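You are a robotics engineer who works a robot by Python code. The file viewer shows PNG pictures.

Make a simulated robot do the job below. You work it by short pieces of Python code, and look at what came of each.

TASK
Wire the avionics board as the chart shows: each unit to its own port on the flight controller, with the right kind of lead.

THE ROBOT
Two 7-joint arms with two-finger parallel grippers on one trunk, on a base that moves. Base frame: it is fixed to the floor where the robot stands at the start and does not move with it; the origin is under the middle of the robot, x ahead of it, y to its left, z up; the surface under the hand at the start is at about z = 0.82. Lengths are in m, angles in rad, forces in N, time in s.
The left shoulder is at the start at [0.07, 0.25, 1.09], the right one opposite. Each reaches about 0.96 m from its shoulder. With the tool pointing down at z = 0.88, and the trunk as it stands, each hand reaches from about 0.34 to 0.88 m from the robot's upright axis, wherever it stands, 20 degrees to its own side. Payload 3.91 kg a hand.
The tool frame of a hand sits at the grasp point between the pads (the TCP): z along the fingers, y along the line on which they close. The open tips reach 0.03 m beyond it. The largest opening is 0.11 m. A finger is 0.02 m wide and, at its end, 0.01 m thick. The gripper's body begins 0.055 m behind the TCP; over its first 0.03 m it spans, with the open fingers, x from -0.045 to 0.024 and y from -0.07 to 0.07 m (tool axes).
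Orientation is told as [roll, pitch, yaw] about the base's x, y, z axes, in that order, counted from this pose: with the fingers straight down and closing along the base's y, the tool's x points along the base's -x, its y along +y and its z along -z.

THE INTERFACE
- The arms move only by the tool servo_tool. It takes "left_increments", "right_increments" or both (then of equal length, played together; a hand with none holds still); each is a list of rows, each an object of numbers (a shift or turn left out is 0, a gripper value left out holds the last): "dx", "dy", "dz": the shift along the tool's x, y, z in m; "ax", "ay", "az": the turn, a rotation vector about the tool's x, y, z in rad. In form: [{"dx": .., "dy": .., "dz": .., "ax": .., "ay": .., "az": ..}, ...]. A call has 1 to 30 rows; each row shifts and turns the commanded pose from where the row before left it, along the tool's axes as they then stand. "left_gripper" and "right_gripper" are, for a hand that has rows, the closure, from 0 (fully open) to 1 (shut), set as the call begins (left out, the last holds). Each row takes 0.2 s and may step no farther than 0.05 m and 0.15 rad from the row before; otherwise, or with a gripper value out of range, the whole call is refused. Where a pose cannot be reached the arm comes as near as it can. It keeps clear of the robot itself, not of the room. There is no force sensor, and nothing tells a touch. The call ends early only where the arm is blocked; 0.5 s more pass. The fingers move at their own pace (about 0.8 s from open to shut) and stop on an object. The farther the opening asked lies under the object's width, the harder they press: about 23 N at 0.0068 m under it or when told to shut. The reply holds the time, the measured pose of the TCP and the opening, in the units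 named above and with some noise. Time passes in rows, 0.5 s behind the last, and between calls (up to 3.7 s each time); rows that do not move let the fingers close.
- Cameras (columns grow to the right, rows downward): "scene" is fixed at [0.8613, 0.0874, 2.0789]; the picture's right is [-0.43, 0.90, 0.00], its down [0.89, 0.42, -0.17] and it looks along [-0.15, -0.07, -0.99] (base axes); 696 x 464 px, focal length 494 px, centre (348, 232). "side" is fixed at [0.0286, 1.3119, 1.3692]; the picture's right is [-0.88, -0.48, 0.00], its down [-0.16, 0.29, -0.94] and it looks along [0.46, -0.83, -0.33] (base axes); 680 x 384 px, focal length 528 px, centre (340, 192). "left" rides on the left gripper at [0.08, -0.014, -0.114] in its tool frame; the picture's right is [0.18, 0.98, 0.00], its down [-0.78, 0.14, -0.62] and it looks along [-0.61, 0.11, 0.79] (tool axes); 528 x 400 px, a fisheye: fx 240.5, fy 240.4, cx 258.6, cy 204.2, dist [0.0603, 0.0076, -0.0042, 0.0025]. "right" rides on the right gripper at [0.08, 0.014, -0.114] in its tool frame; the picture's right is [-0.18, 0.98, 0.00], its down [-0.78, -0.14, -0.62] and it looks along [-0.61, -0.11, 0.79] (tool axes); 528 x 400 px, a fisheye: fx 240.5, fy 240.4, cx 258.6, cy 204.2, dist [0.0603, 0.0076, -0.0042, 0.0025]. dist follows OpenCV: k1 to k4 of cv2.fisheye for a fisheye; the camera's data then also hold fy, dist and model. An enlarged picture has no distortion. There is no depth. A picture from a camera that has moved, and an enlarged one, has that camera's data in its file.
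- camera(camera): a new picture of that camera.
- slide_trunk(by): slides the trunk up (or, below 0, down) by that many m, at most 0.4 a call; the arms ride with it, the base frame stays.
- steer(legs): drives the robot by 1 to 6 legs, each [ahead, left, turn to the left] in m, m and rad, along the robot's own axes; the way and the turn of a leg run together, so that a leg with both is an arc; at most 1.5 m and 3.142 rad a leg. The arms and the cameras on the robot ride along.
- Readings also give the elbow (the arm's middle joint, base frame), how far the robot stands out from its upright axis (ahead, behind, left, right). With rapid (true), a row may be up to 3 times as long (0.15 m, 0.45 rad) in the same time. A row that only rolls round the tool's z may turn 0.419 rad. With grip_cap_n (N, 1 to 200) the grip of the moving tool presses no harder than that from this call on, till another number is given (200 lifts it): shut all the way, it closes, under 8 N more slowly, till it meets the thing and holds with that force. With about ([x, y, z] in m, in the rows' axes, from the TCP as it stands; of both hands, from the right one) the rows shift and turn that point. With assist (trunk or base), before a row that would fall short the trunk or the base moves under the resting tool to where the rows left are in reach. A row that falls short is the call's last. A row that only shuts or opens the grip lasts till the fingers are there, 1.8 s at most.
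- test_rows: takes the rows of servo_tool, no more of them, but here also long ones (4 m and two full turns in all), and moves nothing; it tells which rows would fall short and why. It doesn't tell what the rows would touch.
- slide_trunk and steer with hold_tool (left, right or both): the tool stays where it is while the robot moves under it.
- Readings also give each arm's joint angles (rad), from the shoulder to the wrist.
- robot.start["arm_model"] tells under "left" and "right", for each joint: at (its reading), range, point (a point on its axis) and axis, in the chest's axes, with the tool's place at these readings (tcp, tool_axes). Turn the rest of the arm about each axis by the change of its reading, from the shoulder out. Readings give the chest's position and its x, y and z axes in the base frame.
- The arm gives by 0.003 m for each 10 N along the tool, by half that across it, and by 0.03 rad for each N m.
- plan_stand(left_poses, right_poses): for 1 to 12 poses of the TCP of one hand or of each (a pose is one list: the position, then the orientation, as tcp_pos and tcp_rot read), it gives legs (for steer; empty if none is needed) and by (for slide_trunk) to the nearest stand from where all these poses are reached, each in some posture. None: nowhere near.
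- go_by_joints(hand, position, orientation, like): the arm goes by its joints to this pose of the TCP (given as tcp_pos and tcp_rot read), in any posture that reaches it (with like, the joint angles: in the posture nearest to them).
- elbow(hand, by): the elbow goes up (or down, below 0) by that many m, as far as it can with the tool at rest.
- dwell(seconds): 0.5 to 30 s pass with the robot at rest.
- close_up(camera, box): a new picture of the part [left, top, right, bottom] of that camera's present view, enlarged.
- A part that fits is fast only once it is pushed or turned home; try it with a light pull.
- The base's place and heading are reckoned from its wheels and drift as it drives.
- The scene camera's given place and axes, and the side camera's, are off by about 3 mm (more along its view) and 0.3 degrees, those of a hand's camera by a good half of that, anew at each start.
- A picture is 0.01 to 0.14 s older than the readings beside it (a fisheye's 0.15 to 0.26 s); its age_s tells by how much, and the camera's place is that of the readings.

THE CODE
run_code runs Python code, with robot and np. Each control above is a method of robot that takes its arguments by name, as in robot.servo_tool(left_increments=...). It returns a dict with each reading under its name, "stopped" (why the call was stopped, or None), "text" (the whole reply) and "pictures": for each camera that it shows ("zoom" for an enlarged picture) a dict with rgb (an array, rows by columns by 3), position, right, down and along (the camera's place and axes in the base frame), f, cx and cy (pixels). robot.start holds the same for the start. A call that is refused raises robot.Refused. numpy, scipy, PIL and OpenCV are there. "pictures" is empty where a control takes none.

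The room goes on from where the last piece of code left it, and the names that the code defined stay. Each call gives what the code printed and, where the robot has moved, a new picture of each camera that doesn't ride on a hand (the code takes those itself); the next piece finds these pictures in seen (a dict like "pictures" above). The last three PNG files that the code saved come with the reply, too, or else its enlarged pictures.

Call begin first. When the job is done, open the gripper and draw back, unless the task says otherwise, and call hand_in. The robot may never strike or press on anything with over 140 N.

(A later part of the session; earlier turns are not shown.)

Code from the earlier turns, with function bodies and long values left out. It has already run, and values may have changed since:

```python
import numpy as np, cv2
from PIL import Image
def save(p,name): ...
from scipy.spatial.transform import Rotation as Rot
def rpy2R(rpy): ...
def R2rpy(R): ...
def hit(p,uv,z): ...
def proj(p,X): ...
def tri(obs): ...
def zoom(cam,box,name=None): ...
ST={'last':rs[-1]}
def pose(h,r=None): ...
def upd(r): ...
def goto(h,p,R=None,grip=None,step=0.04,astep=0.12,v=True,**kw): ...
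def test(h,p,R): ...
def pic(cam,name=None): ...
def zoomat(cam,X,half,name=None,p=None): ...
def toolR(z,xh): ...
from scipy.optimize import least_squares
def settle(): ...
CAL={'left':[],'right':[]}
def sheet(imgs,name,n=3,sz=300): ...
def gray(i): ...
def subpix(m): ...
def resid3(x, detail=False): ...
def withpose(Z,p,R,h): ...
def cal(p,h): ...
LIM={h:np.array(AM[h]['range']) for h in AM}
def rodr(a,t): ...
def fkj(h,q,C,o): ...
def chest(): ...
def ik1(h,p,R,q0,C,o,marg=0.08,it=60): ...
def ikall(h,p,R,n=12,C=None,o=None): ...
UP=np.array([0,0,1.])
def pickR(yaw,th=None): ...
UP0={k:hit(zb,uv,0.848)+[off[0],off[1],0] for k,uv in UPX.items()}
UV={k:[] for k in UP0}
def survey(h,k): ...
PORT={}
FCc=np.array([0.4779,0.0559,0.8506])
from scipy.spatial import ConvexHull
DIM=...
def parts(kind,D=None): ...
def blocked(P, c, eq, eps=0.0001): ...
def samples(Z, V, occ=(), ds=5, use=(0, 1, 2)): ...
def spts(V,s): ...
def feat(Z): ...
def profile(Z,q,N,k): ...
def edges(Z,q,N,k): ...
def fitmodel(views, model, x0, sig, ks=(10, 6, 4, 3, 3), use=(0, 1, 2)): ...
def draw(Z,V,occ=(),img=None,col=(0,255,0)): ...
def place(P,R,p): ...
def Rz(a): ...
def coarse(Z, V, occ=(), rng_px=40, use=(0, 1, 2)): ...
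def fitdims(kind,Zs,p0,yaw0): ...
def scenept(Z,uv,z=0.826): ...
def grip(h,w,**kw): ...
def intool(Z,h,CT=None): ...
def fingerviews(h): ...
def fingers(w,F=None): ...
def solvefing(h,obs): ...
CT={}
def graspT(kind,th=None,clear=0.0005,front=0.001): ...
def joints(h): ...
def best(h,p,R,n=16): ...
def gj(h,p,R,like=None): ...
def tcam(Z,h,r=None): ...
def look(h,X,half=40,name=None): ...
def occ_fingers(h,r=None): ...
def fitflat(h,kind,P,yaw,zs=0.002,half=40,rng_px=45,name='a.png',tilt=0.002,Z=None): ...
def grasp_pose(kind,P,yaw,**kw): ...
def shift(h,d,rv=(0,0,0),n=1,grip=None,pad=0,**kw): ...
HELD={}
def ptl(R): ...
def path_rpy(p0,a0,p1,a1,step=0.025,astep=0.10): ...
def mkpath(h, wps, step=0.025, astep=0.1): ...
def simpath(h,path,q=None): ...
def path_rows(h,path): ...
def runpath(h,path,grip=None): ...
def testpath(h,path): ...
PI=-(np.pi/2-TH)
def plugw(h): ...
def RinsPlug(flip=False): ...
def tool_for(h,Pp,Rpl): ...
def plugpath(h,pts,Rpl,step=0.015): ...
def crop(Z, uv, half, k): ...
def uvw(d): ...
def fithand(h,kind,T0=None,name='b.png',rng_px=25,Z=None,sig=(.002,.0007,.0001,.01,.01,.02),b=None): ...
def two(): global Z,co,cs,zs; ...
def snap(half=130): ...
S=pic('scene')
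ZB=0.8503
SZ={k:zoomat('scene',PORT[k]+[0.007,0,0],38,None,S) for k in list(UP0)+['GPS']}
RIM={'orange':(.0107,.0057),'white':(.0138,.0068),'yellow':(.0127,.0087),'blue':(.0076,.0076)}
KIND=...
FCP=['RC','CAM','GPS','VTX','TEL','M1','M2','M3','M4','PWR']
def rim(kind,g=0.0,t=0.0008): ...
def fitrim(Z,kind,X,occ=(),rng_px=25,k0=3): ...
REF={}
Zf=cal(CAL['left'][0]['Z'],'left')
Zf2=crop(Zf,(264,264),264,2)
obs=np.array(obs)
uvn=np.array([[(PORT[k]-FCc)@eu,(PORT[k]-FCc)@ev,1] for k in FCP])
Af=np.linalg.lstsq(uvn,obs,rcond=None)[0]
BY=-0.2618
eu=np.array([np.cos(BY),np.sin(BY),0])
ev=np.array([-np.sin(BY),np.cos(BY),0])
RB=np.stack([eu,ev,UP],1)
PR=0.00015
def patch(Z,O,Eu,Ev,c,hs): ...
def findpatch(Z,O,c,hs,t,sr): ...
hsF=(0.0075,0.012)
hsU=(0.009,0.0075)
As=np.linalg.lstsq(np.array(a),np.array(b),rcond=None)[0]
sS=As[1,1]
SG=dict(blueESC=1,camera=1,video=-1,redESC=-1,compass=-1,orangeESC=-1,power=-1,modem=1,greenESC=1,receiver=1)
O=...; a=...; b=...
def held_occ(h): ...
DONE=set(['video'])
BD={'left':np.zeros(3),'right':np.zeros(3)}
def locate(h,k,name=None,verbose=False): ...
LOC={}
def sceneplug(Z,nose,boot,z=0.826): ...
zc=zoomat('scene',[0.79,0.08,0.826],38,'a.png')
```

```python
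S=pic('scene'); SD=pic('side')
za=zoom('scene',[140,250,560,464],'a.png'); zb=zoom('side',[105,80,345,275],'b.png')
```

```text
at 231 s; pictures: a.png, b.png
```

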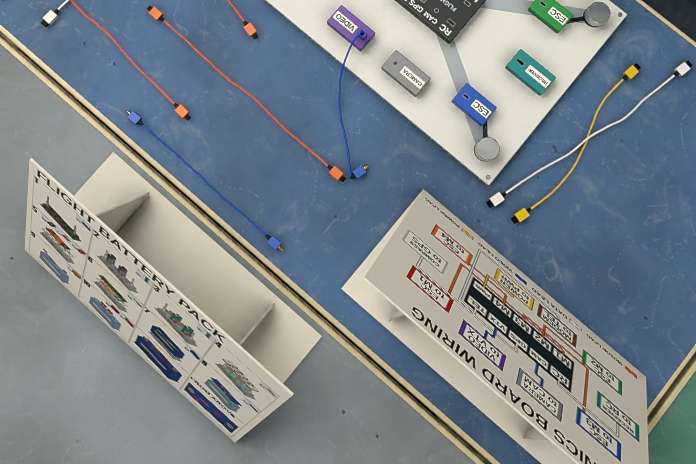

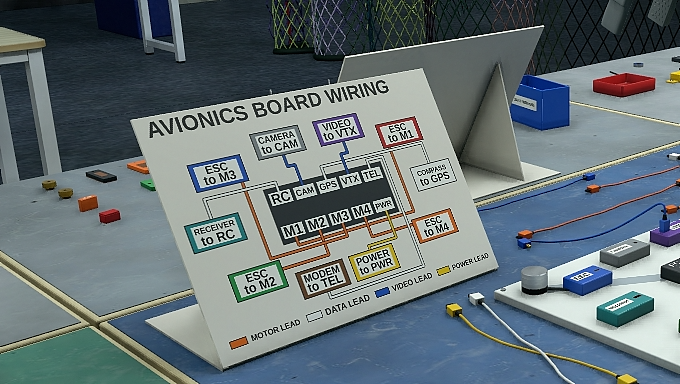

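```python
cTR,e=tri([(za,(367,280)),(zb,(424,68))]); print(cTR,e)
cBR,e=tri([(za,(423,190)),(zb,(497,268))]); print(cBR,e)
cBL,e=tri([(za,(646,378)),(zb,(222,372))]); print(cBL,e)
bTR,e=tri([(za,(31,158)),(zb,(545,25))]); print(bTR,e)
bTL,e=tri([(za,(293,393)),(zb,(345,57))]); print(bTL,e)
so=np.array([-0.005,0.001,0]); hs_=lambda uv:hit(za,uv,0.822)+so
w=cBL-cBR; w[2]=0; kb=hs_((342,287))
OB=[np.array([cTR+so,cBR+so,cBL+so,cTR+w+so,kb,kb+w]),np.array([bTR+so,bTL+so,hs_((113,152)),hs_((321,335)),hs_((25,245)),hs_((235,441))])]
print(OB)
OBE=[ConvexHull(o).equations for o in OB]
g=lambda xs,ys,zs:[(x,y,z) for x in xs for y in ys for z in zs]
HANDP=np.array(g((-.024,.024),(-.066,-.03,0,.03,.066),(-.05,-.075,-.1))+g((-.045,),(-.02,.02),(-.058,-.1))+g((-.036,.036),(-.036,.036),(-.115,-.15))+g((.072,.102),(-.035,0,.035),(-.11,-.145)))
def clearance(h,p,R,pts=None,w=0.035):
    P=np.vstack([HANDP,g((-.011,.011),(-w/2-.013,w/2+.013),(.03,0,-.04))])@R.T+p; rad=np.zeros(len(P))
    if pts is not None:
        A=np.array([pts[5]+(pts[3]-pts[5])*t for t in np.linspace(0,1,8)]); P=np.vstack([P,A]); rad=np.r_[rad,np.linspace(0.05,0.07,8)]
    return min(((P@e[:,:3].T+e[:,3]).max(1)-rad).min() for e in OBE)
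def simpath(h,path,q=None,marg=0.03):
    C,o=chest(); q=joints(h) if q is None else q; mm=9; ez=9; cl=9
    for i,(p,R) in enumerate(path):
        q1,pts=ik1(h,p,R,q,C,o,marg=marg,it=40)
        if q1 is None or np.abs(q1-q).max()>0.9: return dict(ok=False,at='%d/%d'%(i,len(path)),q=np.round(q,2))
        q=q1; mm=min(mm,np.minimum(q-LIM[h][:,0],LIM[h][:,1]-q).min()); ez=min(ez,pts[3][2]); cl=min(cl,clearance(h,p,R,pts))
    return dict(ok=True,margin=round(mm,2),elbow=round(ez,2),clear=round(cl,3),q=np.round(q,2))
P,yaw=sceneplug(zc,(375,189),(308,235)); print(P,np.degrees(yaw))
def vert_pose(P,yaw,zc=0.004,side=1,a=0.009):
    # tool straight down on the body's middle; tips zc above the plug's underside
    n=np.array([np.cos(yaw),np.sin(yaw),0]); return P-a*n+[0,0,-0.005+zc+0.030],toolR(-UP,side*n)
pv_,Rv=vert_pose(P,yaw); print(R2rpy(Rv),clearance('right',pv_,Rv))
o_=best('right',pv_,Rv)
P2=np.array([0.745,0.055,0.826]); yaw2=np.radians(55)
o2=best('right',*grasp_pose('blue',P2,yaw2)); print(clearance('right',*grasp_pose('blue',P2,yaw2)),joints('right'))
```

```text
[0.9078 0.1378 1.0903] [array([-0.6, -3.2]), array([-2.6, -0.1])]
[0.7667 0.1737 0.8268] [array([-0.1, -0.5]), array([-0.5,  0. ])]
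[0.8742 0.5813 0.8234] [array([-0.3, -0.7]), array([-1. , -0.2])]
[ 0.9537 -0.2873  1.0907] [array([-0.1, -1.5]), array([-1. ,  0.1])]
[1.0624 0.1175 1.0889] [array([0.1, 0.6]), array([0.4, 0. ])]
[array([[0.9028, 0.1388, 1.0903],
       [0.7617, 0.1747, 0.8268],
       [0.8692, 0.5823, 0.8234],
       [1.0103, 0.5464, 1.0903],
       [0.9444, 0.1259, 0.822 ],
       [1.0519, 0.5335, 0.822 ]]), array([[ 0.9487, -0.2863,  1.0907],
       [ 1.0574,  0.1185,  1.0889],
       [ 0.9137, -0.2778,  0.822 ],
       [ 1.02  ,  0.1276,  0.822 ],
       [ 1.094 , -0.3311,  0.822 ],
       [ 1.2064,  0.0794,  0.822 ]])]
[0.7692 0.0811 0.826 ] 149.7575128939548
[ 0.      0.     -0.5278] 0.021435639559622466
0.6 [ 1.02  0.2  -1.73  0.87 -0.8   0.15 -1.14] elbow [ 0.4  -0.31  1.15]
0.6 [ 1.05  0.2  -1.81  0.87 -0.55  0.13 -1.32] elbow [ 0.41 -0.31  1.16]
0.6 [ 1.05  0.19 -1.81  0.87 -0.54  0.13 -1.33] elbow [ 0.41 -0.31  1.16]
0.59 [ 1.08  0.19 -1.89  0.87 -0.22  0.12 -1.59] elbow [ 0.42 -0.3   1.17]
0.11026627228509034 [ 1.183  1.236 -1.302  1.943  1.285 -1.367  0.714]
at 231 s; pictures: none, as the robot has not moved
```

```python
C,o=chest()
for dz in (0,-0.12):
    for h in ('right','left'):
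        s=''
        for y in range(-60,91,15):
            o_=ikall(h,*grasp_pose('blue',P2,np.radians(y)),14,C,o+[0,0,dz]); s+=' %d:%s'%(y,'%.2f'%o_[0][0] if o_ else '-')
        print(dz,h,s)
o2=best('right',*grasp_pose('blue',P2,np.radians(25)))
print(test('right',*grasp_pose('blue',P2,yaw2)))
```

```text
0 right  -60:- -45:- -30:- -15:0.26 0:0.41 15:0.52 30:0.58 45:0.61 60:0.59 75:0.45 90:-
0 left  -60:0.79 -45:0.82 -30:0.81 -15:0.73 0:0.66 15:0.49 30:0.39 45:0.20 60:- 75:- 90:-
-0.12 right  -60:- -45:- -30:0.24 -15:0.39 0:0.51 15:0.63 30:0.70 45:0.73 60:0.75 75:0.68 90:0.55
-0.12 left  -60:0.94 -45:0.69 -30:0.60 -15:0.87 0:0.77 15:0.65 30:0.51 45:0.36 60:0.22 75:- 90:-
0.55 [ 1.04  0.15 -1.86  1.05 -0.04 -0.53 -1.5 ] elbow [ 0.41 -0.29  1.16]
0.51 [ 0.66  0.11 -1.09  1.05 -0.01 -0.52 -2.33] elbow [ 0.32 -0.28  1.05]
0.49 [ 1.14  0.1  -2.08  1.05 -0.05 -0.54 -1.26] elbow [ 0.43 -0.27  1.19]
0.37 [ 0.55  0.03 -0.83  1.05  0.01 -0.52 -2.63] elbow [ 0.29 -0.25  1.03]
every row is in reach
at 231 s; pictures: scene, side
```

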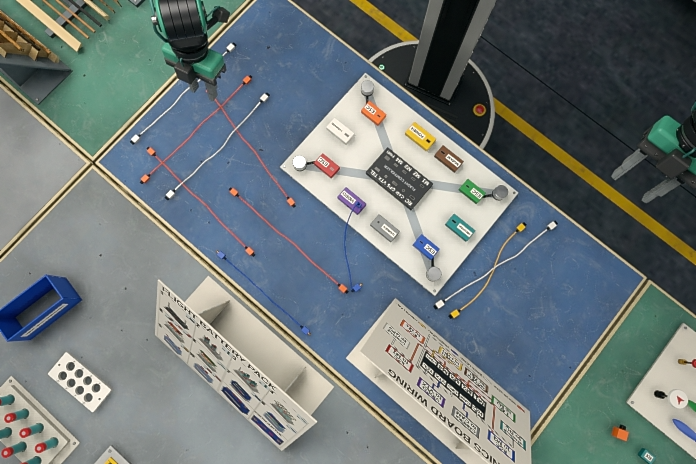

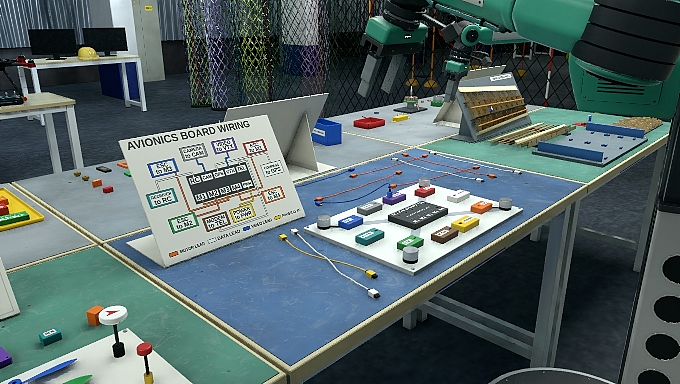

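```python
def trunk(z):
    dz=z-ST['last']['chest position'][2]
    if abs(dz)>0.01: upd(robot.slide_trunk(by=float(dz),hold_tool='both'))
    print('chest',ST['last']['chest position'],pose('left')[0],pose('right')[0])
trunk(1.15)
pv_,Rv=vert_pose(P,yaw); o_=best('left',pv_,Rv); print(joints('left'))
pv2,Rv2=vert_pose(P2,yaw2)
a0=R2rpy(Rv); a1=a0+[0,0,yaw2-yaw]
path=mkpath('left',[((0.62,0.2,1.05),(0,-0.2,a0[2])),(pv_+[0,0,0.05],a0)])
print(simpath('left',path),testpath('left',path))
path2=path+path_rpy(pv_+[0,0,0.05],a0,pv_,a0)+path_rpy(pv_,a0,pv2,a0)+path_rpy(pv2,a0,pv2,a1)
print(simpath('left',path2),testpath('left',path2))
```

```text
chest [0.0035, -0.0014, 1.1483] [0.4203 0.4474 1.2495] [ 0.5478 -0.4007  1.1027]
0.51 [ 1.45  0.1  -1.65  0.71  1.56 -1.42  0.09] elbow [0.47 0.27 1.1 ]
0.5 [ 1.38  0.1  -1.45  0.71  1.38 -1.5   0.08] elbow [0.46 0.27 1.08]
0.49 [ 1.36  0.1  -1.39  0.71  1.31 -1.52  0.07] elbow [0.46 0.27 1.07]
0.45 [ 1.32  0.09 -1.27  0.71  1.2  -1.56  0.06] elbow [0.46 0.27 1.06]
[ 2.241  1.454 -1.443  2.007 -1.269  1.866 -2.758]
{'ok': False, 'at': '25/26', 'q': array([ 1.59,  0.21, -1.76,  0.92, -1.45,  1.42, -2.97])} every row is in reach
{'ok': False, 'at': '25/48', 'q': array([ 1.59,  0.21, -1.76,  0.92, -1.45,  1.42, -2.97])} left hand would fall short: row 13, 14, 17, 18, 19, 20, 21, 22, 23, 24 (row 13: joint 7 at its end (1 is at the shoulder); short by 0.005 m and 0.0 rad; another posture of the arm reaches the last pose; with assist the robot looks for a place from which the rows are in reach)
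at 235 s; pictures: scene, side
```

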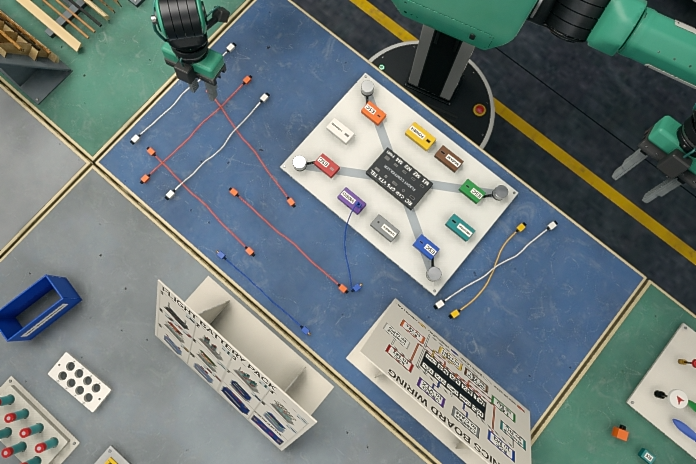

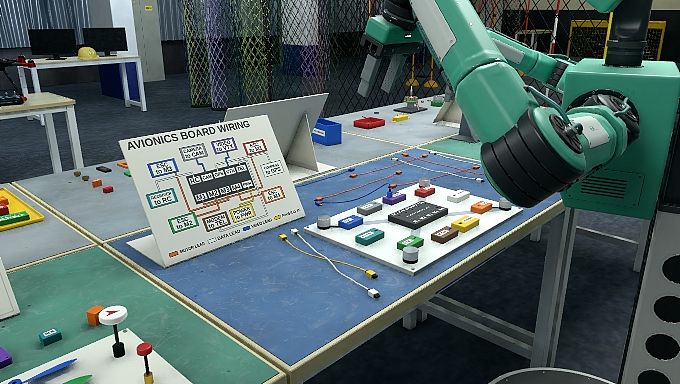

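```python
def seq(wps,step=0.025,astep=0.10):
    out=[(np.array(wps[0][0],float),rpy2R(wps[0][1]))]
    for (p0,a0),(p1,a1) in zip(wps[:-1],wps[1:]): out+=path_rpy(np.array(p0,float),np.array(a0,float),p1,a1,step,astep)
    return out
def plan(h,path,n=14,show=3):
    res=[]; seenq=[]
    for m,q,pts in ikall(h,*path[0],n):
        if any(np.abs(q-x).max()<0.35 for x in seenq): continue
        seenq.append(q); s=simpath(h,path,q)
        if s['ok']: res.append((s['margin']+0.5*min(s['elbow'],1.15),q,s))
    res.sort(key=lambda x:-x[0])
    for r in res[:show]: print('start',np.round(r[1],2),r[2])
    return res
H=np.array([0.58,0.25,1.1])
path=seq([(H,(0,-0.2,a0[2])),(pv_+[-0.02,0,0.08],a0),(pv_,a0),(pv2,a0),(pv2,a1)])
res=plan('left',path)
gj('left',*path[0],res[0][1])
path=mkpath('left',[(pv_+[-0.02,0,0.08],a0),(pv_+[0,0,0.03],a0)]); print(simpath('left',path))
runpath('left',path,grip=1-0.03/0.11); settle()
P,yaw,inf=fitflat('left','blue',P,yaw); print(P,yaw,inf)
```

```text
start [ 2.05  0.9  -1.84  1.84  1.81 -1.42  0.39] {'ok': True, 'margin': np.float64(0.49), 'elbow': np.float64(1.13), 'clear': np.float64(0.021), 'q': array([ 1.54,  0.13, -1.86,  0.92,  1.73, -1.32, -1.41])}
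start [ 1.67  0.9  -1.34  1.84  1.64 -1.67  0.43] {'ok': True, 'margin': np.float64(0.33), 'elbow': np.float64(1.08), 'clear': np.float64(0.021), 'q': array([ 1.43,  0.15, -1.59,  0.92,  1.48, -1.45, -1.41])}
start [ 2.46  0.72 -2.42  1.84  2.11 -1.09  0.25] {'ok': True, 'margin': np.float64(0.15), 'elbow': np.float64(1.17), 'clear': np.float64(0.021), 'q': array([ 1.67,  0.08, -2.16,  0.92,  2.02, -1.19, -1.46])}
left joints [ 2.03  0.91 -1.78  1.86  1.8  -1.45  0.41] err mm [ 0.1 -0.2  0.9] elbow [0.3048, 0.554, 1.2604]
{'ok': True, 'margin': np.float64(0.5), 'elbow': np.float64(1.14), 'clear': np.float64(0.022), 'q': array([ 1.57,  0.1 , -1.87,  0.74,  1.79, -1.37,  0.09])}
left at [0.7773 0.0758 0.884 ] err mm [ 0.3 -0.7 -1. ] rot err [ 0.005 -0.001 -0.004] q [ 1.56  0.12 -1.83  0.78  1.75 -1.38  0.11] w 0.0298
[0.768  0.0798 0.825 ] 2.62895997218064 {'n': 138, 'inl': 0.87, 'med': 0.36, 'tilt': [-0.0, -0.0]}
at 245 s; pictures: scene, side, a.png
```

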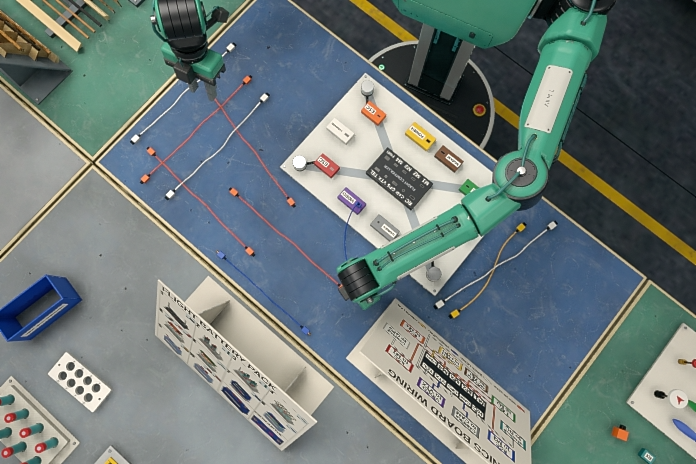

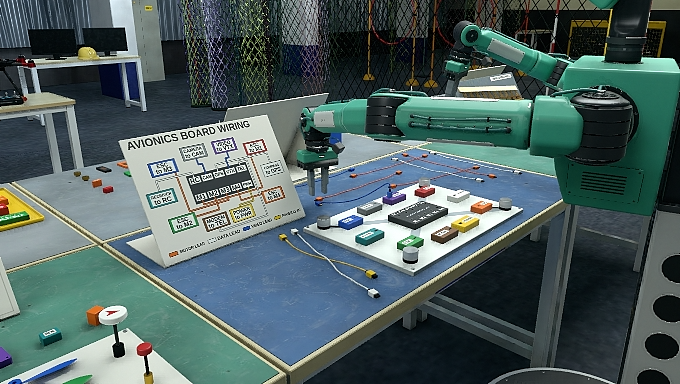

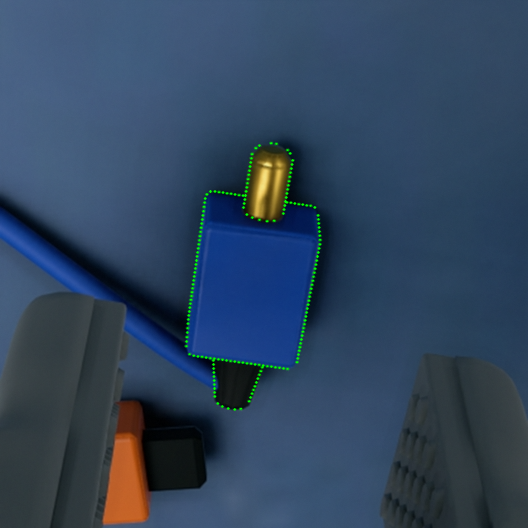

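```python
pv_,Rv=vert_pose(P,yaw,a=0.003,zc=0.0035)
goto('left',pv_+[0,0,0.008],Rv,grip=1-0.023/0.11); shift('left',pv_-pose('left')[0],n=2)
r=grip('left',0); print(r['left_width'])
look('left',P,40,'b.png')
assert 0.011<r['left_width']<0.0145
p,R=pose('left'); a0=R2rpy(R); pv2,Rv2=vert_pose(P2,yaw2,a=0.003); pv2[2]=p[2]; a1=a0+[0,0,yaw2-yaw]
path=mkpath('left',[(p+[0,0,0.012],a0),(pv2+[0,0,0.012],a0),(pv2+[0,0,0.012],a1),(pv2+[0,0,0.0005],a1)],step=0.012); print(simpath('left',path))
runpath('left',path); grip('left',0.028); shift('left',[0,0,0.03],n=3,pad=1)
P,yaw,inf=fitflat('left','blue',P2,yaw2); print(P,yaw,inf)
shift('left',[-0.03,0,0.08],n=4)
```

```text
left at [0.7682 0.0782 0.8632] err mm [-2.4 -0.1  1.7] rot err [-0.004 -0.002 -0.003] w 0.0228
0.0129
{'ok': True, 'margin': np.float64(0.52), 'elbow': np.float64(1.12), 'clear': np.float64(0.021), 'q': array([ 1.51,  0.14, -1.8 ,  0.91,  1.67, -1.35, -1.42])}
left at [0.7432 0.053  0.8547] err mm [-0.1  0.5  0. ] rot err [-0.001  0.004  0.002] q [ 1.53  0.15 -1.82  0.93  1.7  -1.34 -1.41] w 0.0129
[0.7434 0.0527 0.825 ] 1.028782398637001 {'n': 130, 'inl': 0.58, 'med': 0.94, 'tilt': [-0.0, 0.0]}
at 255 s; pictures: scene, side, b.png, a.png
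```

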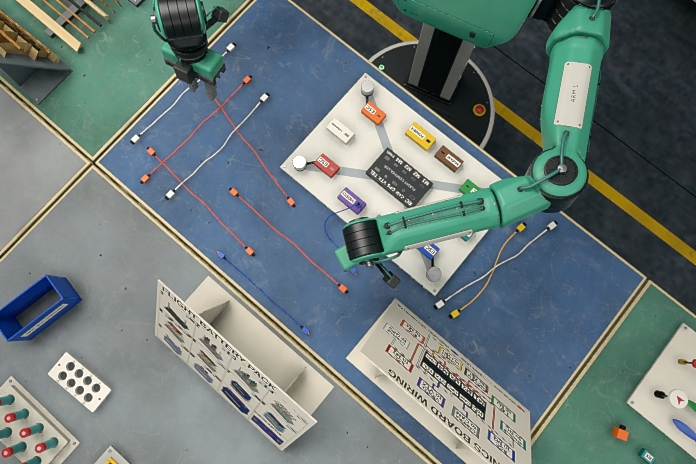

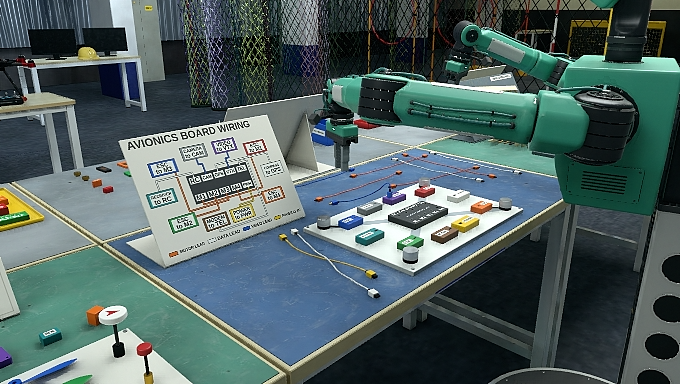

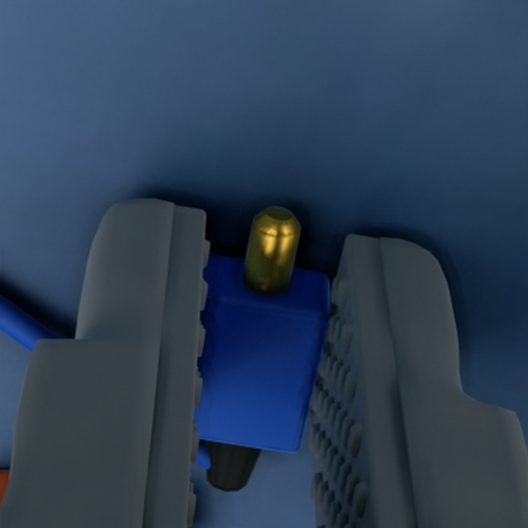

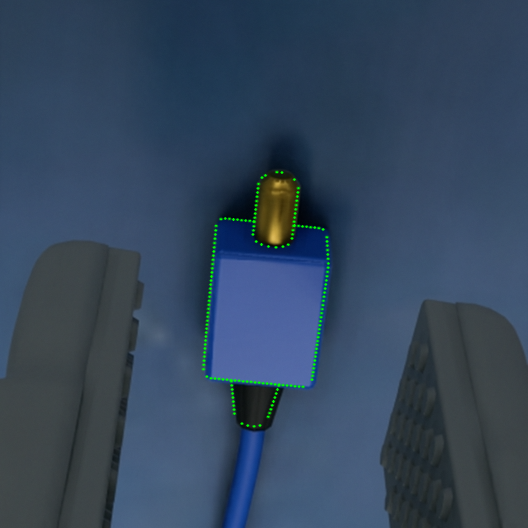

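```python
p,R=pose('left'); a=R2rpy(R)
path=mkpath('left',[((0.62,0.2,1.1),(0,-0.2,BY-0.3)),((0.45,0.45,1.2),(0,-0.3,BY))]); print(simpath('left',path)); runpath('left',path)
trunk(1.33)
def near(a,ref):
    a=np.array(a,float); a[2]+=2*np.pi*np.round((ref-a[2])/(2*np.pi)); return a
def tcp_at(kind,Pp,rpy):
    Rg,tg=graspT(kind); R=rpy2R(rpy); return np.array(Pp)+R@Rg.T@tg
pt,Rt=grasp_pose('blue',P,yaw); ap=near(R2rpy(Rt),-2); ai=np.array([0,PI,BY]); print(ap)
wps=[(pt+[0,0,0.2],ap),(pt,ap),(pt+[0,0,0.05],ap),(tcp_at('blue',(0.69,-0.06,0.93),(0,0.3,-1.3)),(0,0.3,-1.3)),(tcp_at('blue',(0.58,-0.11,0.93),(0,-0.3,BY)),(0,-0.3,BY)),(tcp_at('blue',PORT['VTX']+[0,0,0.04],ai),ai),(tcp_at('blue',PORT['VTX'],ai),ai)]
path=seq(wps); res=plan('right',path); print(joints('right'))
```

```text
{'ok': True, 'margin': np.float64(0.22), 'elbow': np.float64(1.19), 'clear': np.float64(0.088), 'q': array([ 2.26,  1.44, -1.66,  2.  ,  1.81, -1.78,  0.34])}
left at [0.4513 0.4513 1.1993] err mm [ 1.3  1.3 -0.7] rot err [-0.006 -0.004 -0.001] q [ 2.19  1.44 -1.57  2.    1.82 -1.8   0.35] w 0.028
chest [0.0031, -0.0009, 1.3275] [0.4514 0.4512 1.1978] [ 0.5496 -0.4028  1.1005]
[ 0.      0.9599 -2.1128]
start [ 1.18  0.42 -1.41  1.38 -1.79  0.55 -0.17] {'ok': True, 'margin': np.float64(0.32), 'elbow': np.float64(1.08), 'clear': np.float64(0.115), 'q': array([ 1.25,  0.09, -2.06,  1.78, -2.54,  1.52, -0.89])}
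start [ 1.64  0.33 -2.16  1.38 -0.88  0.08 -0.53] {'ok': True, 'margin': np.float64(0.21), 'elbow': np.float64(1.13), 'clear': np.float64(0.115), 'q': array([ 1.52, -0.11, -2.36,  1.78, -2.32,  1.29, -0.62])}
start [ 1.57  0.36 -2.05  1.38  1.87 -0.15  2.92] {'ok': True, 'margin': np.float64(0.08), 'elbow': np.float64(1.11), 'clear': np.float64(0.115), 'q': array([ 1.41, -0.01, -2.24,  1.78,  0.74, -1.39,  2.42])}
[ 1.243  1.243 -1.288  1.955  1.332 -1.426  0.709]
at 266 s; pictures: scene, side
```

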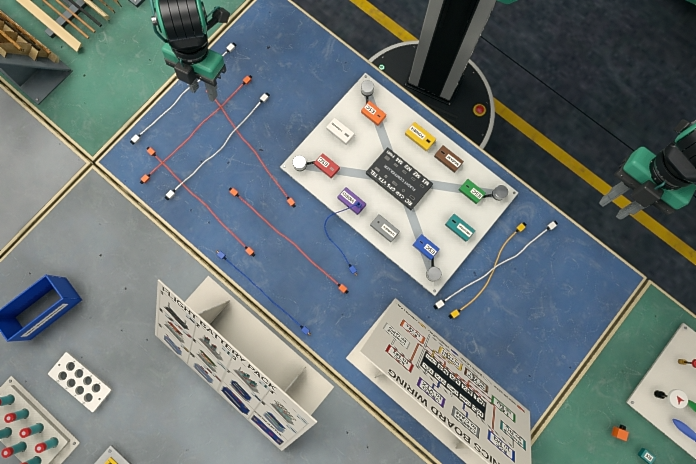

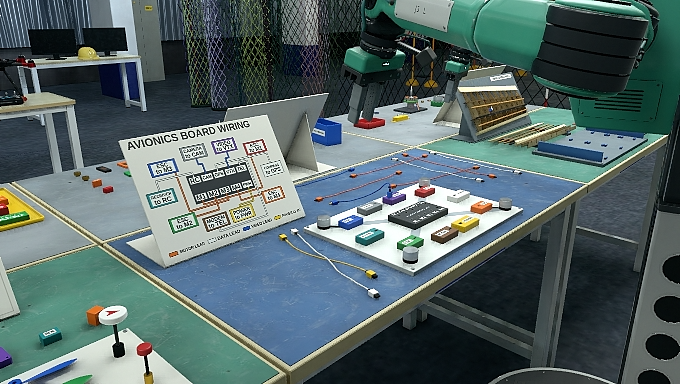

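```python
def relplug(h,Pn,yn):
    p,R=pose(h); return Rz(-yn)@(p-Pn)
def approach(h,kind,P,yaw,w=0.025):
    pt,Rt=grasp_pose(kind,P,yaw)
    goto(h,pt+[0,0,0.035],Rt,grip=1-0.034/0.11,step=0.025,v=False); settle()
    P,yaw,inf=fitflat(h,kind,P,yaw,name='a.png'); print('hover',P,round(yaw,3),inf)
    return P,yaw,inf
def pick(h,kind,P,yaw,w=0.025,lift=0.03,front=0.0013):
    Rg,tg=graspT(kind,front=front); b0=tg[2]-0.0005
    pt,Rt=grasp_pose(kind,P,yaw,front=front)
    goto(h,pt+[0,0,0.009],Rt,grip=1-w/0.11,step=0.01,v=False); settle()
    P,yaw,inf=fitflat(h,kind,P,yaw,name=None,rng_px=28); print('low',P,round(yaw,3),inf)
    assert inf['inl']>0.5
    pt,Rt=grasp_pose(kind,P,yaw,front=front); p,R=pose(h)
    shift(h,pt+[0,0,0.001]-p,rv=Rot.from_matrix(Rt@R.T).as_rotvec(),n=2,pad=2)
    for it in range(4):
        P,yaw,inf=fitflat(h,kind,P,yaw,name='a.png',rng_px=25); t=relplug(h,P,yaw); e=np.array([tg[0],0,b0])-t
        print('  tcp in plug',np.round(t*1000,2),'err',np.round(e*1000,2),inf['inl'])
        if abs(e[0])<0.0006 and abs(e[1])<0.0012 and e[2]>-0.0004: break
        if it==3: break
        dz=min(e[2],0)-0.0003 if e[2]<-0.0002 else 0
        shift(h,Rz(yaw)@np.array([e[0],e[1],dz]),pad=3)
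    b=max(t[2],b0)
    r=grip(h,0); print('width',r[h+'_width']); assert 0.0115<r[h+'_width']<0.0145
    shift(h,[0,0,lift],n=4,pad=2)
    T,inf=fithand(h,kind,b=b,name='b.png'); print('in hand',inf,ST['last'][h+'_width']); HELD[h]=dict(kind=kind,T=T,b=b)
    return P,yaw
goto('right',[0.58,-0.25,1.1])
gj('right',*path[0],res[0][1])
P,yaw,inf=approach('right','blue',P,yaw)
print(testpath('right',mkpath('right',wps[1:])),joints('right'))
```

```text
right at [ 0.5796 -0.2458  1.0992] err mm [-0.4  4.2 -0.8] rot err [-0.002 -0.002 -0.001] w 0.0349
right joints [ 1.17  0.43 -1.4   1.4  -1.81  0.55 -0.15] err mm [-0.2  0.9 -0.3] elbow [0.4126, -0.3997, 1.1852]
hover [0.7447 0.0547 0.8257] 1.038 {'n': 131, 'inl': 0.77, 'med': 0.46, 'tilt': [-0.001, 0.0]}
every row is in reach [ 0.944  0.305 -1.375  1.093 -1.6    0.393 -0.604]
at 274 s; pictures: scene, side, a.png
```

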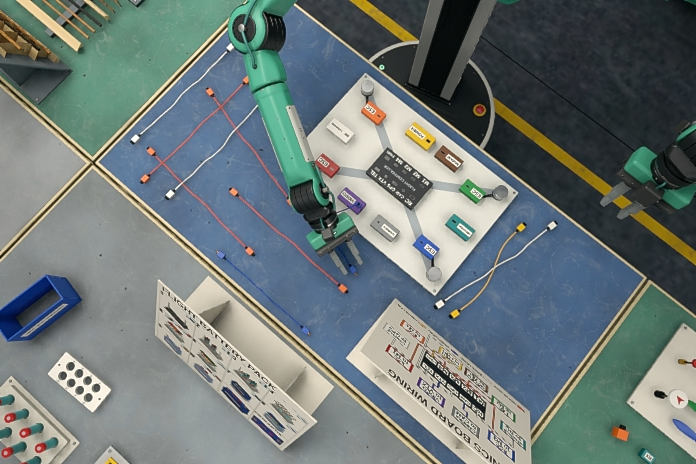

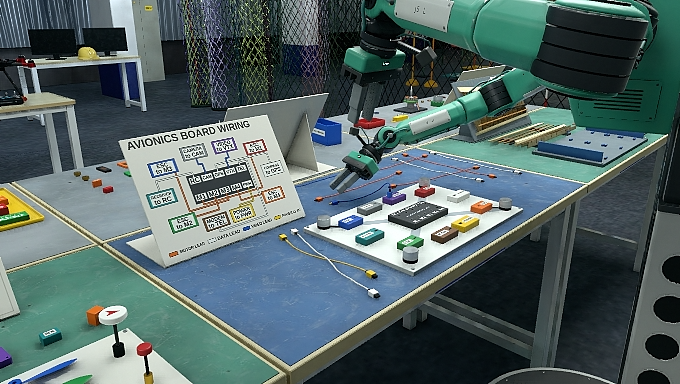

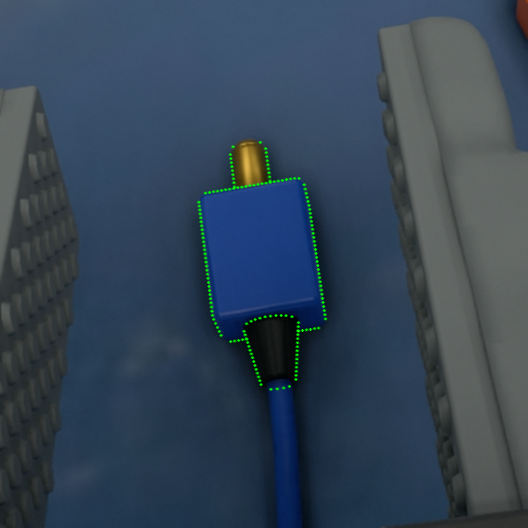

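```python
_parts0=parts
def parts(kind,D=None):
    b,n,_=_parts0(kind,D); L=(D or DIM[kind])['L']; an=np.linspace(0,2*np.pi,16,endpoint=False)
    return [b,n,np.array([(a,r*np.cos(t),r*np.sin(t)) for a,r in ((-L,0.0035),(-L-0.0074,0.0021)) for t in an])]
pick('right','blue',P,yaw)
path=mkpath('right',wps[2:-1],step=0.015,astep=0.08); print(testpath('right',path))
runpath('right',path); settle()
zoomat('scene',PORT['VTX']+[0.05,-0.03,0],50,'c.png');
```

```text
low [0.745  0.0549 0.8248] 1.038 {'n': 145, 'inl': 0.75, 'med': 0.51, 'tilt': [-0.001, 0.0]}
  tcp in plug [-32.36   0.31  22.7 ] err [ 0.47 -0.31 -1.89] 0.77
  tcp in plug [-31.38   0.13  21.05] err [-0.52 -0.13 -0.24] 0.74
width 0.0132
in hand {'n': 84, 'inl': 0.95, 'med': 0.42, 'tcp_in_plug': [-31.92, -0.16, 21.06], 'rot': [0.005, -0.003, 0.022]} 0.0132
every row is in reach
right at [0.4685 0.0304 0.9214] err mm [-0.7  2.1 -0.8] rot err [ 0.003  0.004 -0.003] q [ 1.29  0.12 -2.    1.87 -2.5   1.6  -0.91] w 0.0133
at 289 s; pictures: scene, side, a.png, b.png, c.png
```

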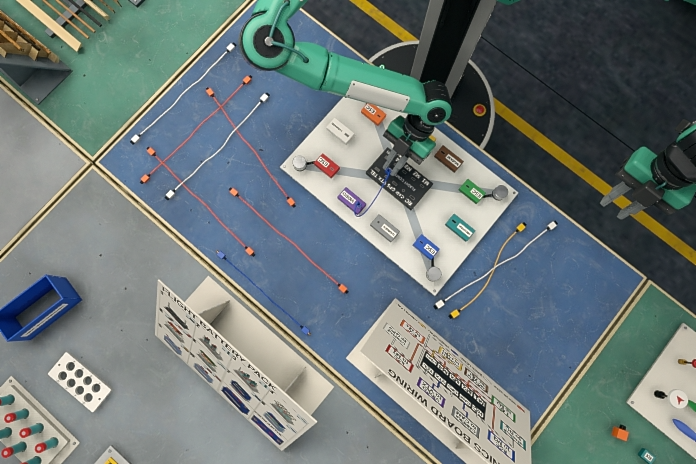

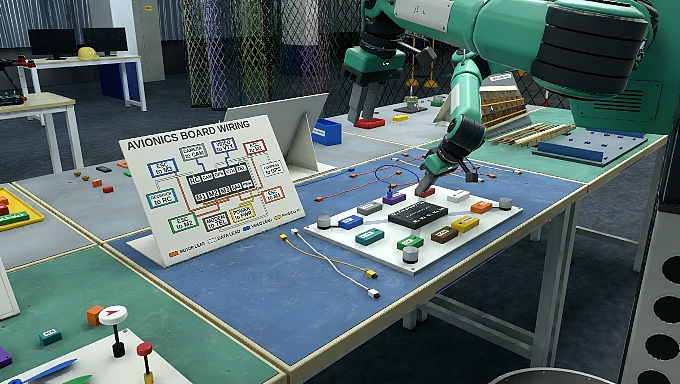

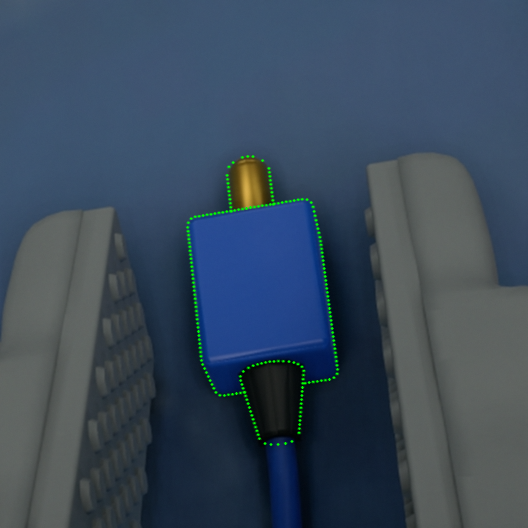

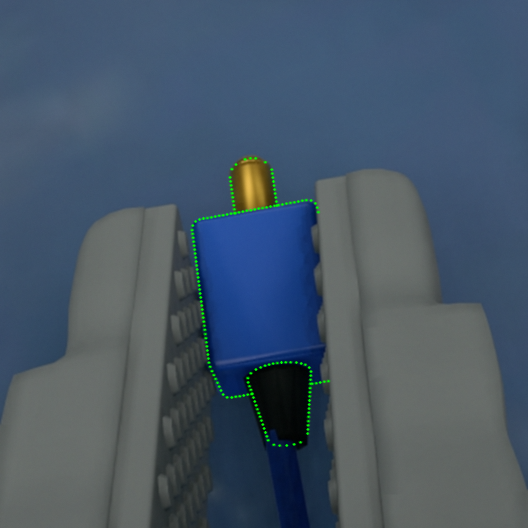

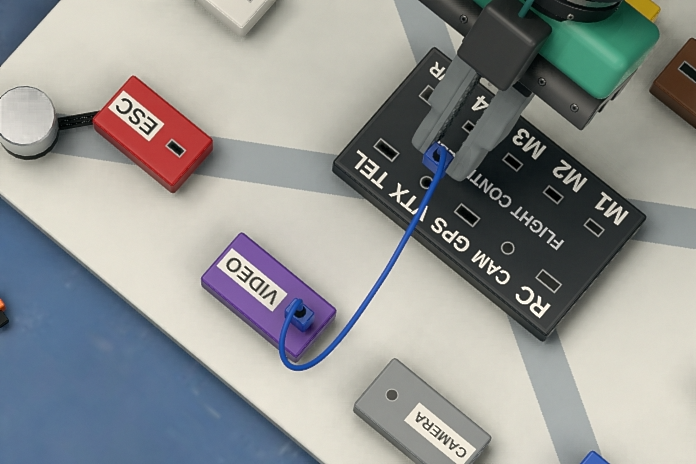

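```python
NL=0.0079
def offset(h,k,name='a.png',v=True):
    X,rv,info=locate(h,k,name); Pp,Rpl=plugw(h); tip=Pp+Rpl[:,0]*NL
    Rw=Rot.from_rotvec([0,0,rv[2]]).as_matrix()@RinsPlug(Rpl[:,2]@eu>0); er=Rot.from_matrix(Rw@Rpl.T).as_rotvec()
    if v: print(k,'tip-port uvz',uvw(tip-X),'turn',np.round(er,3),info)
    return X,tip,er
def step_to(h,X,tip,er,hz,rot=True,du=0.0):
    p,R=pose(h); Q=Rot.from_rotvec(er if rot else [0,0,0]).as_matrix()
    p1=X+[0,0,hz]+du*eu+Q@(p-tip)
    return shift(h,p1-p,rv=er if rot else (0,0,0),n=max(1,int(np.linalg.norm(p1-p)/0.008)),pad=2)
T,inf=fithand('right','blue',b=HELD['right']['b'],name=None); print(inf); HELD['right']['T']=T
for hz in (0.012,0.004):
    X,tip,er=offset('right','VTX'); step_to('right',X,tip,er,hz)
X,tip,er=offset('right','VTX')
def sideview(X,name='b.png'):
    zs=zoomat('side',X+[0,0,0.01],30); cs=crop(zs,proj(zs,X+[0,0,0.003])+SOFF,30,9); 
    if name: save(cs,name)
    return cs
SOFF=np.zeros(2); cs=sideview(X)
```

```text
{'n': 83, 'inl': 0.75, 'med': 0.49, 'tcp_in_plug': [-31.83, 0.03, 21.05], 'rot': [0.008, -0.002, 0.009]}
VTX tip-port uvz [-0.01  3.1  32.08] turn [ 0.005 -0.009  0.011] n=14 rim=True res=0.26 su=0.04 d=[-1.61 -0.89 -0.62] rv=[-0.    -0.001 -0.   ]
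VTX tip-port uvz [ 0.64 -0.18 11.7 ] turn [ 0.002 -0.002  0.002] n=13 rim=True res=0.31 su=0.04 d=[-1.37  0.02 -1.51] rv=[ 0.002 -0.     0.002]
VTX tip-port uvz [-0.46  0.34  4.13] turn [ 0.002 -0.002  0.003] n=11 rim=True res=0.23 su=0.05 d=[-1.91 -1.39  0.76] rv=[ 0.001 -0.002  0.001]
at 291 s; pictures: scene, side, a.png, b.png
```

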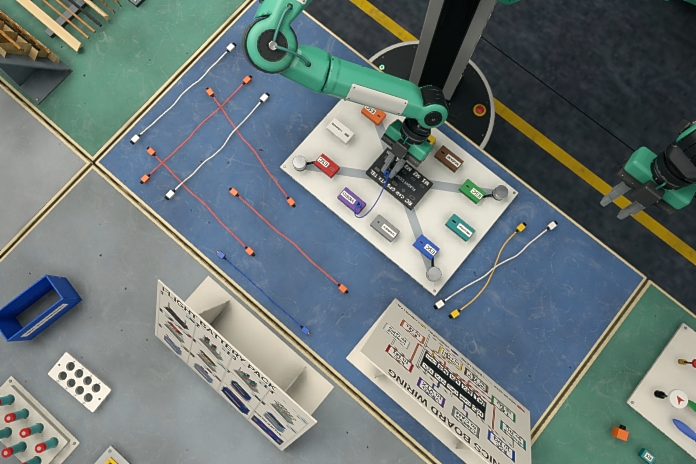

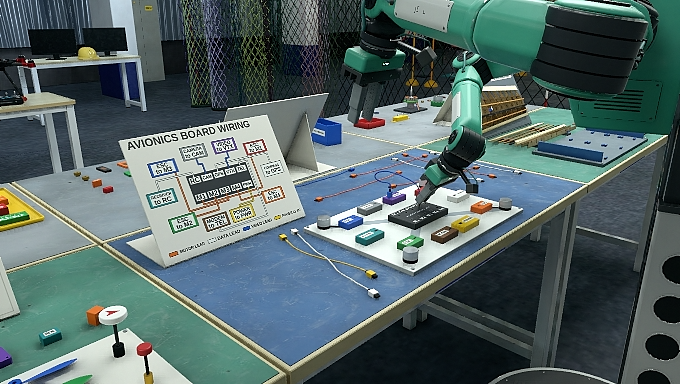

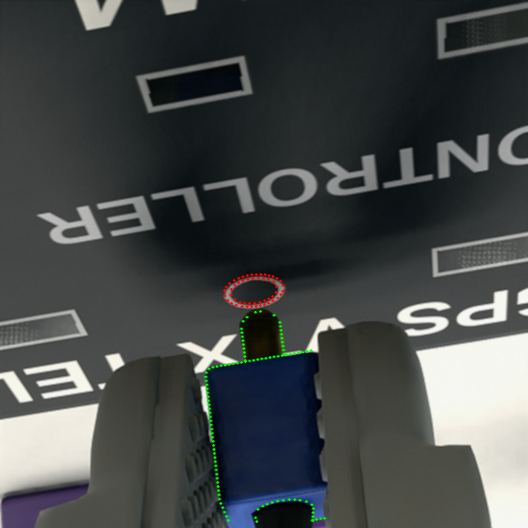

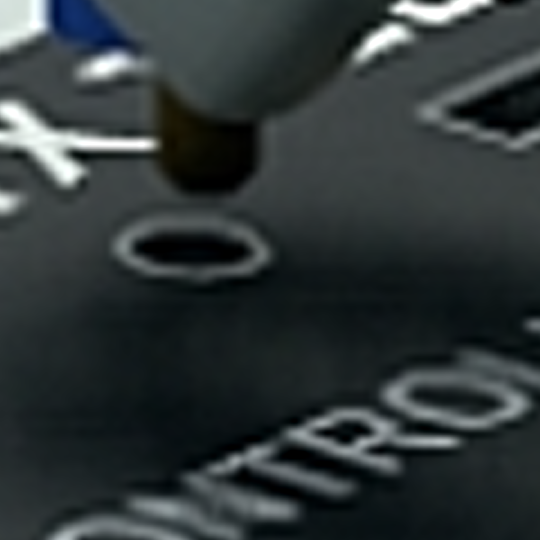

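```python
def sidebias(h,cs,X,tip,port_px,tip_px):
    # error of the estimate along the hand camera's line of sight, from the side view
    d=tip-(pose(h)[0]+pose(h)[1]@CT[h][0]); d/=np.linalg.norm(d)
    pred=proj(cs,tip)-proj(cs,X); g=(proj(cs,tip+0.001*d)-proj(cs,tip)); e=np.array(tip_px)-np.array(port_px)-pred
    s=(e@g)/(g@g); print('pred',pred,'seen',np.array(tip_px)-port_px,'along sight %.2f mm'%s,'rest px',e-s*g,'-> true offset',uvw(tip+0.001*s*d-X)); return s
sidebias('right',cs,X,tip,(192,248),(208,185))
```

```text
pred [  8.0893 -76.8672] seen [ 16 -63] along sight -0.20 mm rest px [ 4.94   14.8551] -> true offset [-0.63  0.35  4.23]
at 291 s; pictures: none, as the robot has not moved
```

```python
Z0=LOC['Zs'][0]; co=crop(Z0,proj(Z0,X+[0,0,0.004]),60,4.5); co['rgb']=np.clip((co['rgb']/255.)**0.55*255,0,255).astype(np.uint8)
Pp,Rpl=plugw('right'); V=place(parts('blue'),Rpl,Pp)
i1=draw(co,V,occ_fingers('right'),draw(co,place(rim('blue'),RB,X),col=(255,0,0)))
cs2=dict(cs); dd=np.array([192,248])-proj(cs,X); cs2['cx']+=dd[0]; cs2['cy']+=dd[1]; print(dd/9)
i2=draw(cs2,V+place(fingers(0.0133),*pose('right')[::-1]),(),draw(cs2,place(rim('blue'),RB,X),col=(255,0,0)))
Image.fromarray(np.hstack([i1,i2])).save('a.png')
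```

```text
[-8.3418 -9.0236]
at 291 s; pictures: a.png
```

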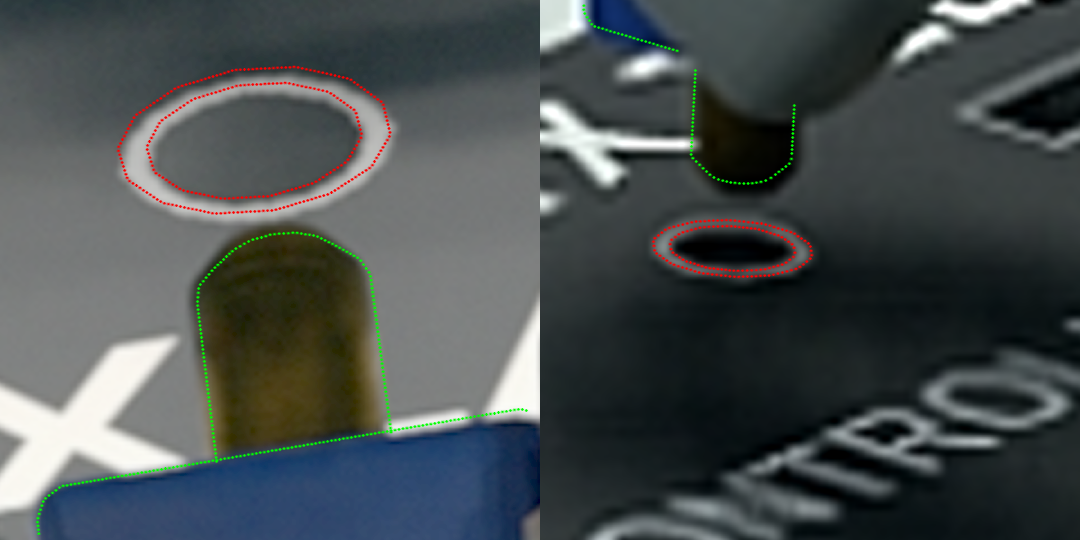

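```python
DU={'right':0.0002,'left':0.0}
def align(h,k,hzs=(0.012,0.004,0.002)):
    for hz in hzs:
        X,tip,er=offset(h,k); assert LOC['n']>=2
        step_to(h,X,tip,er,hz,rot=hz>0.003,du=DU[h])
    for it in range(4):
        X,tip,er=offset(h,k); d=tip-X-DU[h]*eu
        if abs(d@eu)<0.0005 and abs(d@ev)<0.0005: break
        if it<3: step_to(h,X,tip,er,0.002,rot=False,du=DU[h])
    return X,tip,er
def push(h,k,X,tip):
    d=tip-X-DU[h]*eu; ims=[LOC['img']]
    shift(h,[-d[0],-d[1],-d[2]-0.0035],n=4,pad=2)
    X,tip,er=offset(h,k,None); ims.append(LOC['img']); z=(tip-X)[2]
    if z>-0.0015:
        print('NOT ENTERED'); sheet(ims,'a.png',2,440); shift(h,[0,0,0.006],n=2,pad=1); return False
    shift(h,[0,0,-0.0045-0.0055],n=6,pad=2)
    X,tip,er=offset(h,k,None); z1=pose(h)[0][2]; ims.append(LOC['img'])
    shift(h,[0,0,-0.0015],n=1,pad=2); z2=pose(h)[0][2]
    shift(h,[0,0,0.007],n=3,pad=1); shift(h,[0,0,0.002],n=2,pad=2); z3=pose(h)[0][2]
    X,tip2,er=offset(h,k,None); ims.append(LOC['img'])
    shift(h,[0,0,-0.002],n=1,pad=1)
    T,inf=fithand(h,HELD[h]['kind'],b=HELD[h]['b'],name=None)
    print('further press moved %.2f mm, pull moved %.2f mm'%((z2-z1)*1000,(z3-z2)*1000),inf['tcp_in_plug'],inf['inl'])
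    sheet(ims,'a.png',2,440); return True
def release(h,k,w=0.020,back=0.08):
    grip(h,w); p,R=pose(h); HELD[h]=None
    shift(h,-R[:,2]*0.022+[0,0,0.004],n=3,pad=2)
    X,rv,info=locate(h,k,None); Z=LOC['Zs'][0]; Z=look(h,X+[0,0,0.01],42)
    Rpl=RinsPlug(R[:,2]@eu<0); PT=parts(KIND[k]); occ=occ_fingers(h)
    x,inf=fitmodel([(Z,occ)],lambda x,i:place(PT,Rot.from_rotvec(x[2:]).as_matrix()@Rpl,X+[0,0,x[0]]+x[1]*ev),np.zeros(5),[.002,.0005,.03,.03,.03],ks=(8,5,3),use=(0,))
    Image.fromarray(draw(Z,place(PT,Rpl,X+[0,0,0.0002]),occ,col=(255,0,0))).save('b.png')
    print('seated: gap %.2f mm'%(x[0]*1000),'turn',np.round(x[2:],3),inf,info); DONE.add(k)
    shift(h,-R[:,2]*back*0.6+[0,0,back*0.6],n=5)
X,tip,er=align('right','VTX',(0.002,))
ok=push('right','VTX',X,tip)
```

```text
VTX tip-port uvz [-0.39  0.37  4.14] turn [ 0.002 -0.002  0.002] n=11 rim=True res=0.27 su=0.05 d=[-1.97 -1.43  0.75] rv=[ 0.002 -0.001  0.   ]
VTX tip-port uvz [ 0.58 -0.05  1.74] turn [ 0.002 -0.002  0.002] n=11 rim=True res=0.27 su=0.04 d=[-0.56 -0.99 -0.45] rv=[ 0.001 -0.002  0.   ]
VTX tip-port uvz [ 0.72  0.1  -1.62] turn [0.001 0.005 0.   ] n=11 rim=True res=0.32 su=0.04 d=[-0.86 -0.67 -0.46] rv=[-0.    -0.001  0.001]
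Traceback (most recent call last):
  File "code50", line 32, in locate
    Xr,inf=fitrim(Zs[0],KIND[k],W(pc,d,rv)+sh,occ,rng_px=(8 if obs else 30))
           ~~~~~~^^^^^^^^^^^^^^^^^^^^^^^^^^^^^^^^^^^^^^^^^^^^^^^^^^^^^^^^^^^
  File "code48", line 18, in fitrim
    V=place(rim(kind),RB,X); sh,sc=coarse(Z,V,occ,rng_px); X1=hit(Z,proj(Z,X)+sh,X[2])
                                   ~~~~~~^^^^^^^^^^^^^^^^
  File "code25", line 4, in coarse
    s,N=samples(Z,V,occ,ds=4,use=use); q=proj(Z,spts(V,s)); f=gaussian_filter(feat(Z),(0.8,0.8,0))
                                                ~~~~^^^^^
  File "code24", line 45, in spts
    off=np.cumsum([0]+[len(v) for v in V]); A=np.vstack(V); k=s[:,0].astype(int)
                                                              ~^^^^^
IndexError: too many indices for array: array is 1-dimensional, but 2 were indexed
at 295 s; pictures: scene, side, a.png
```

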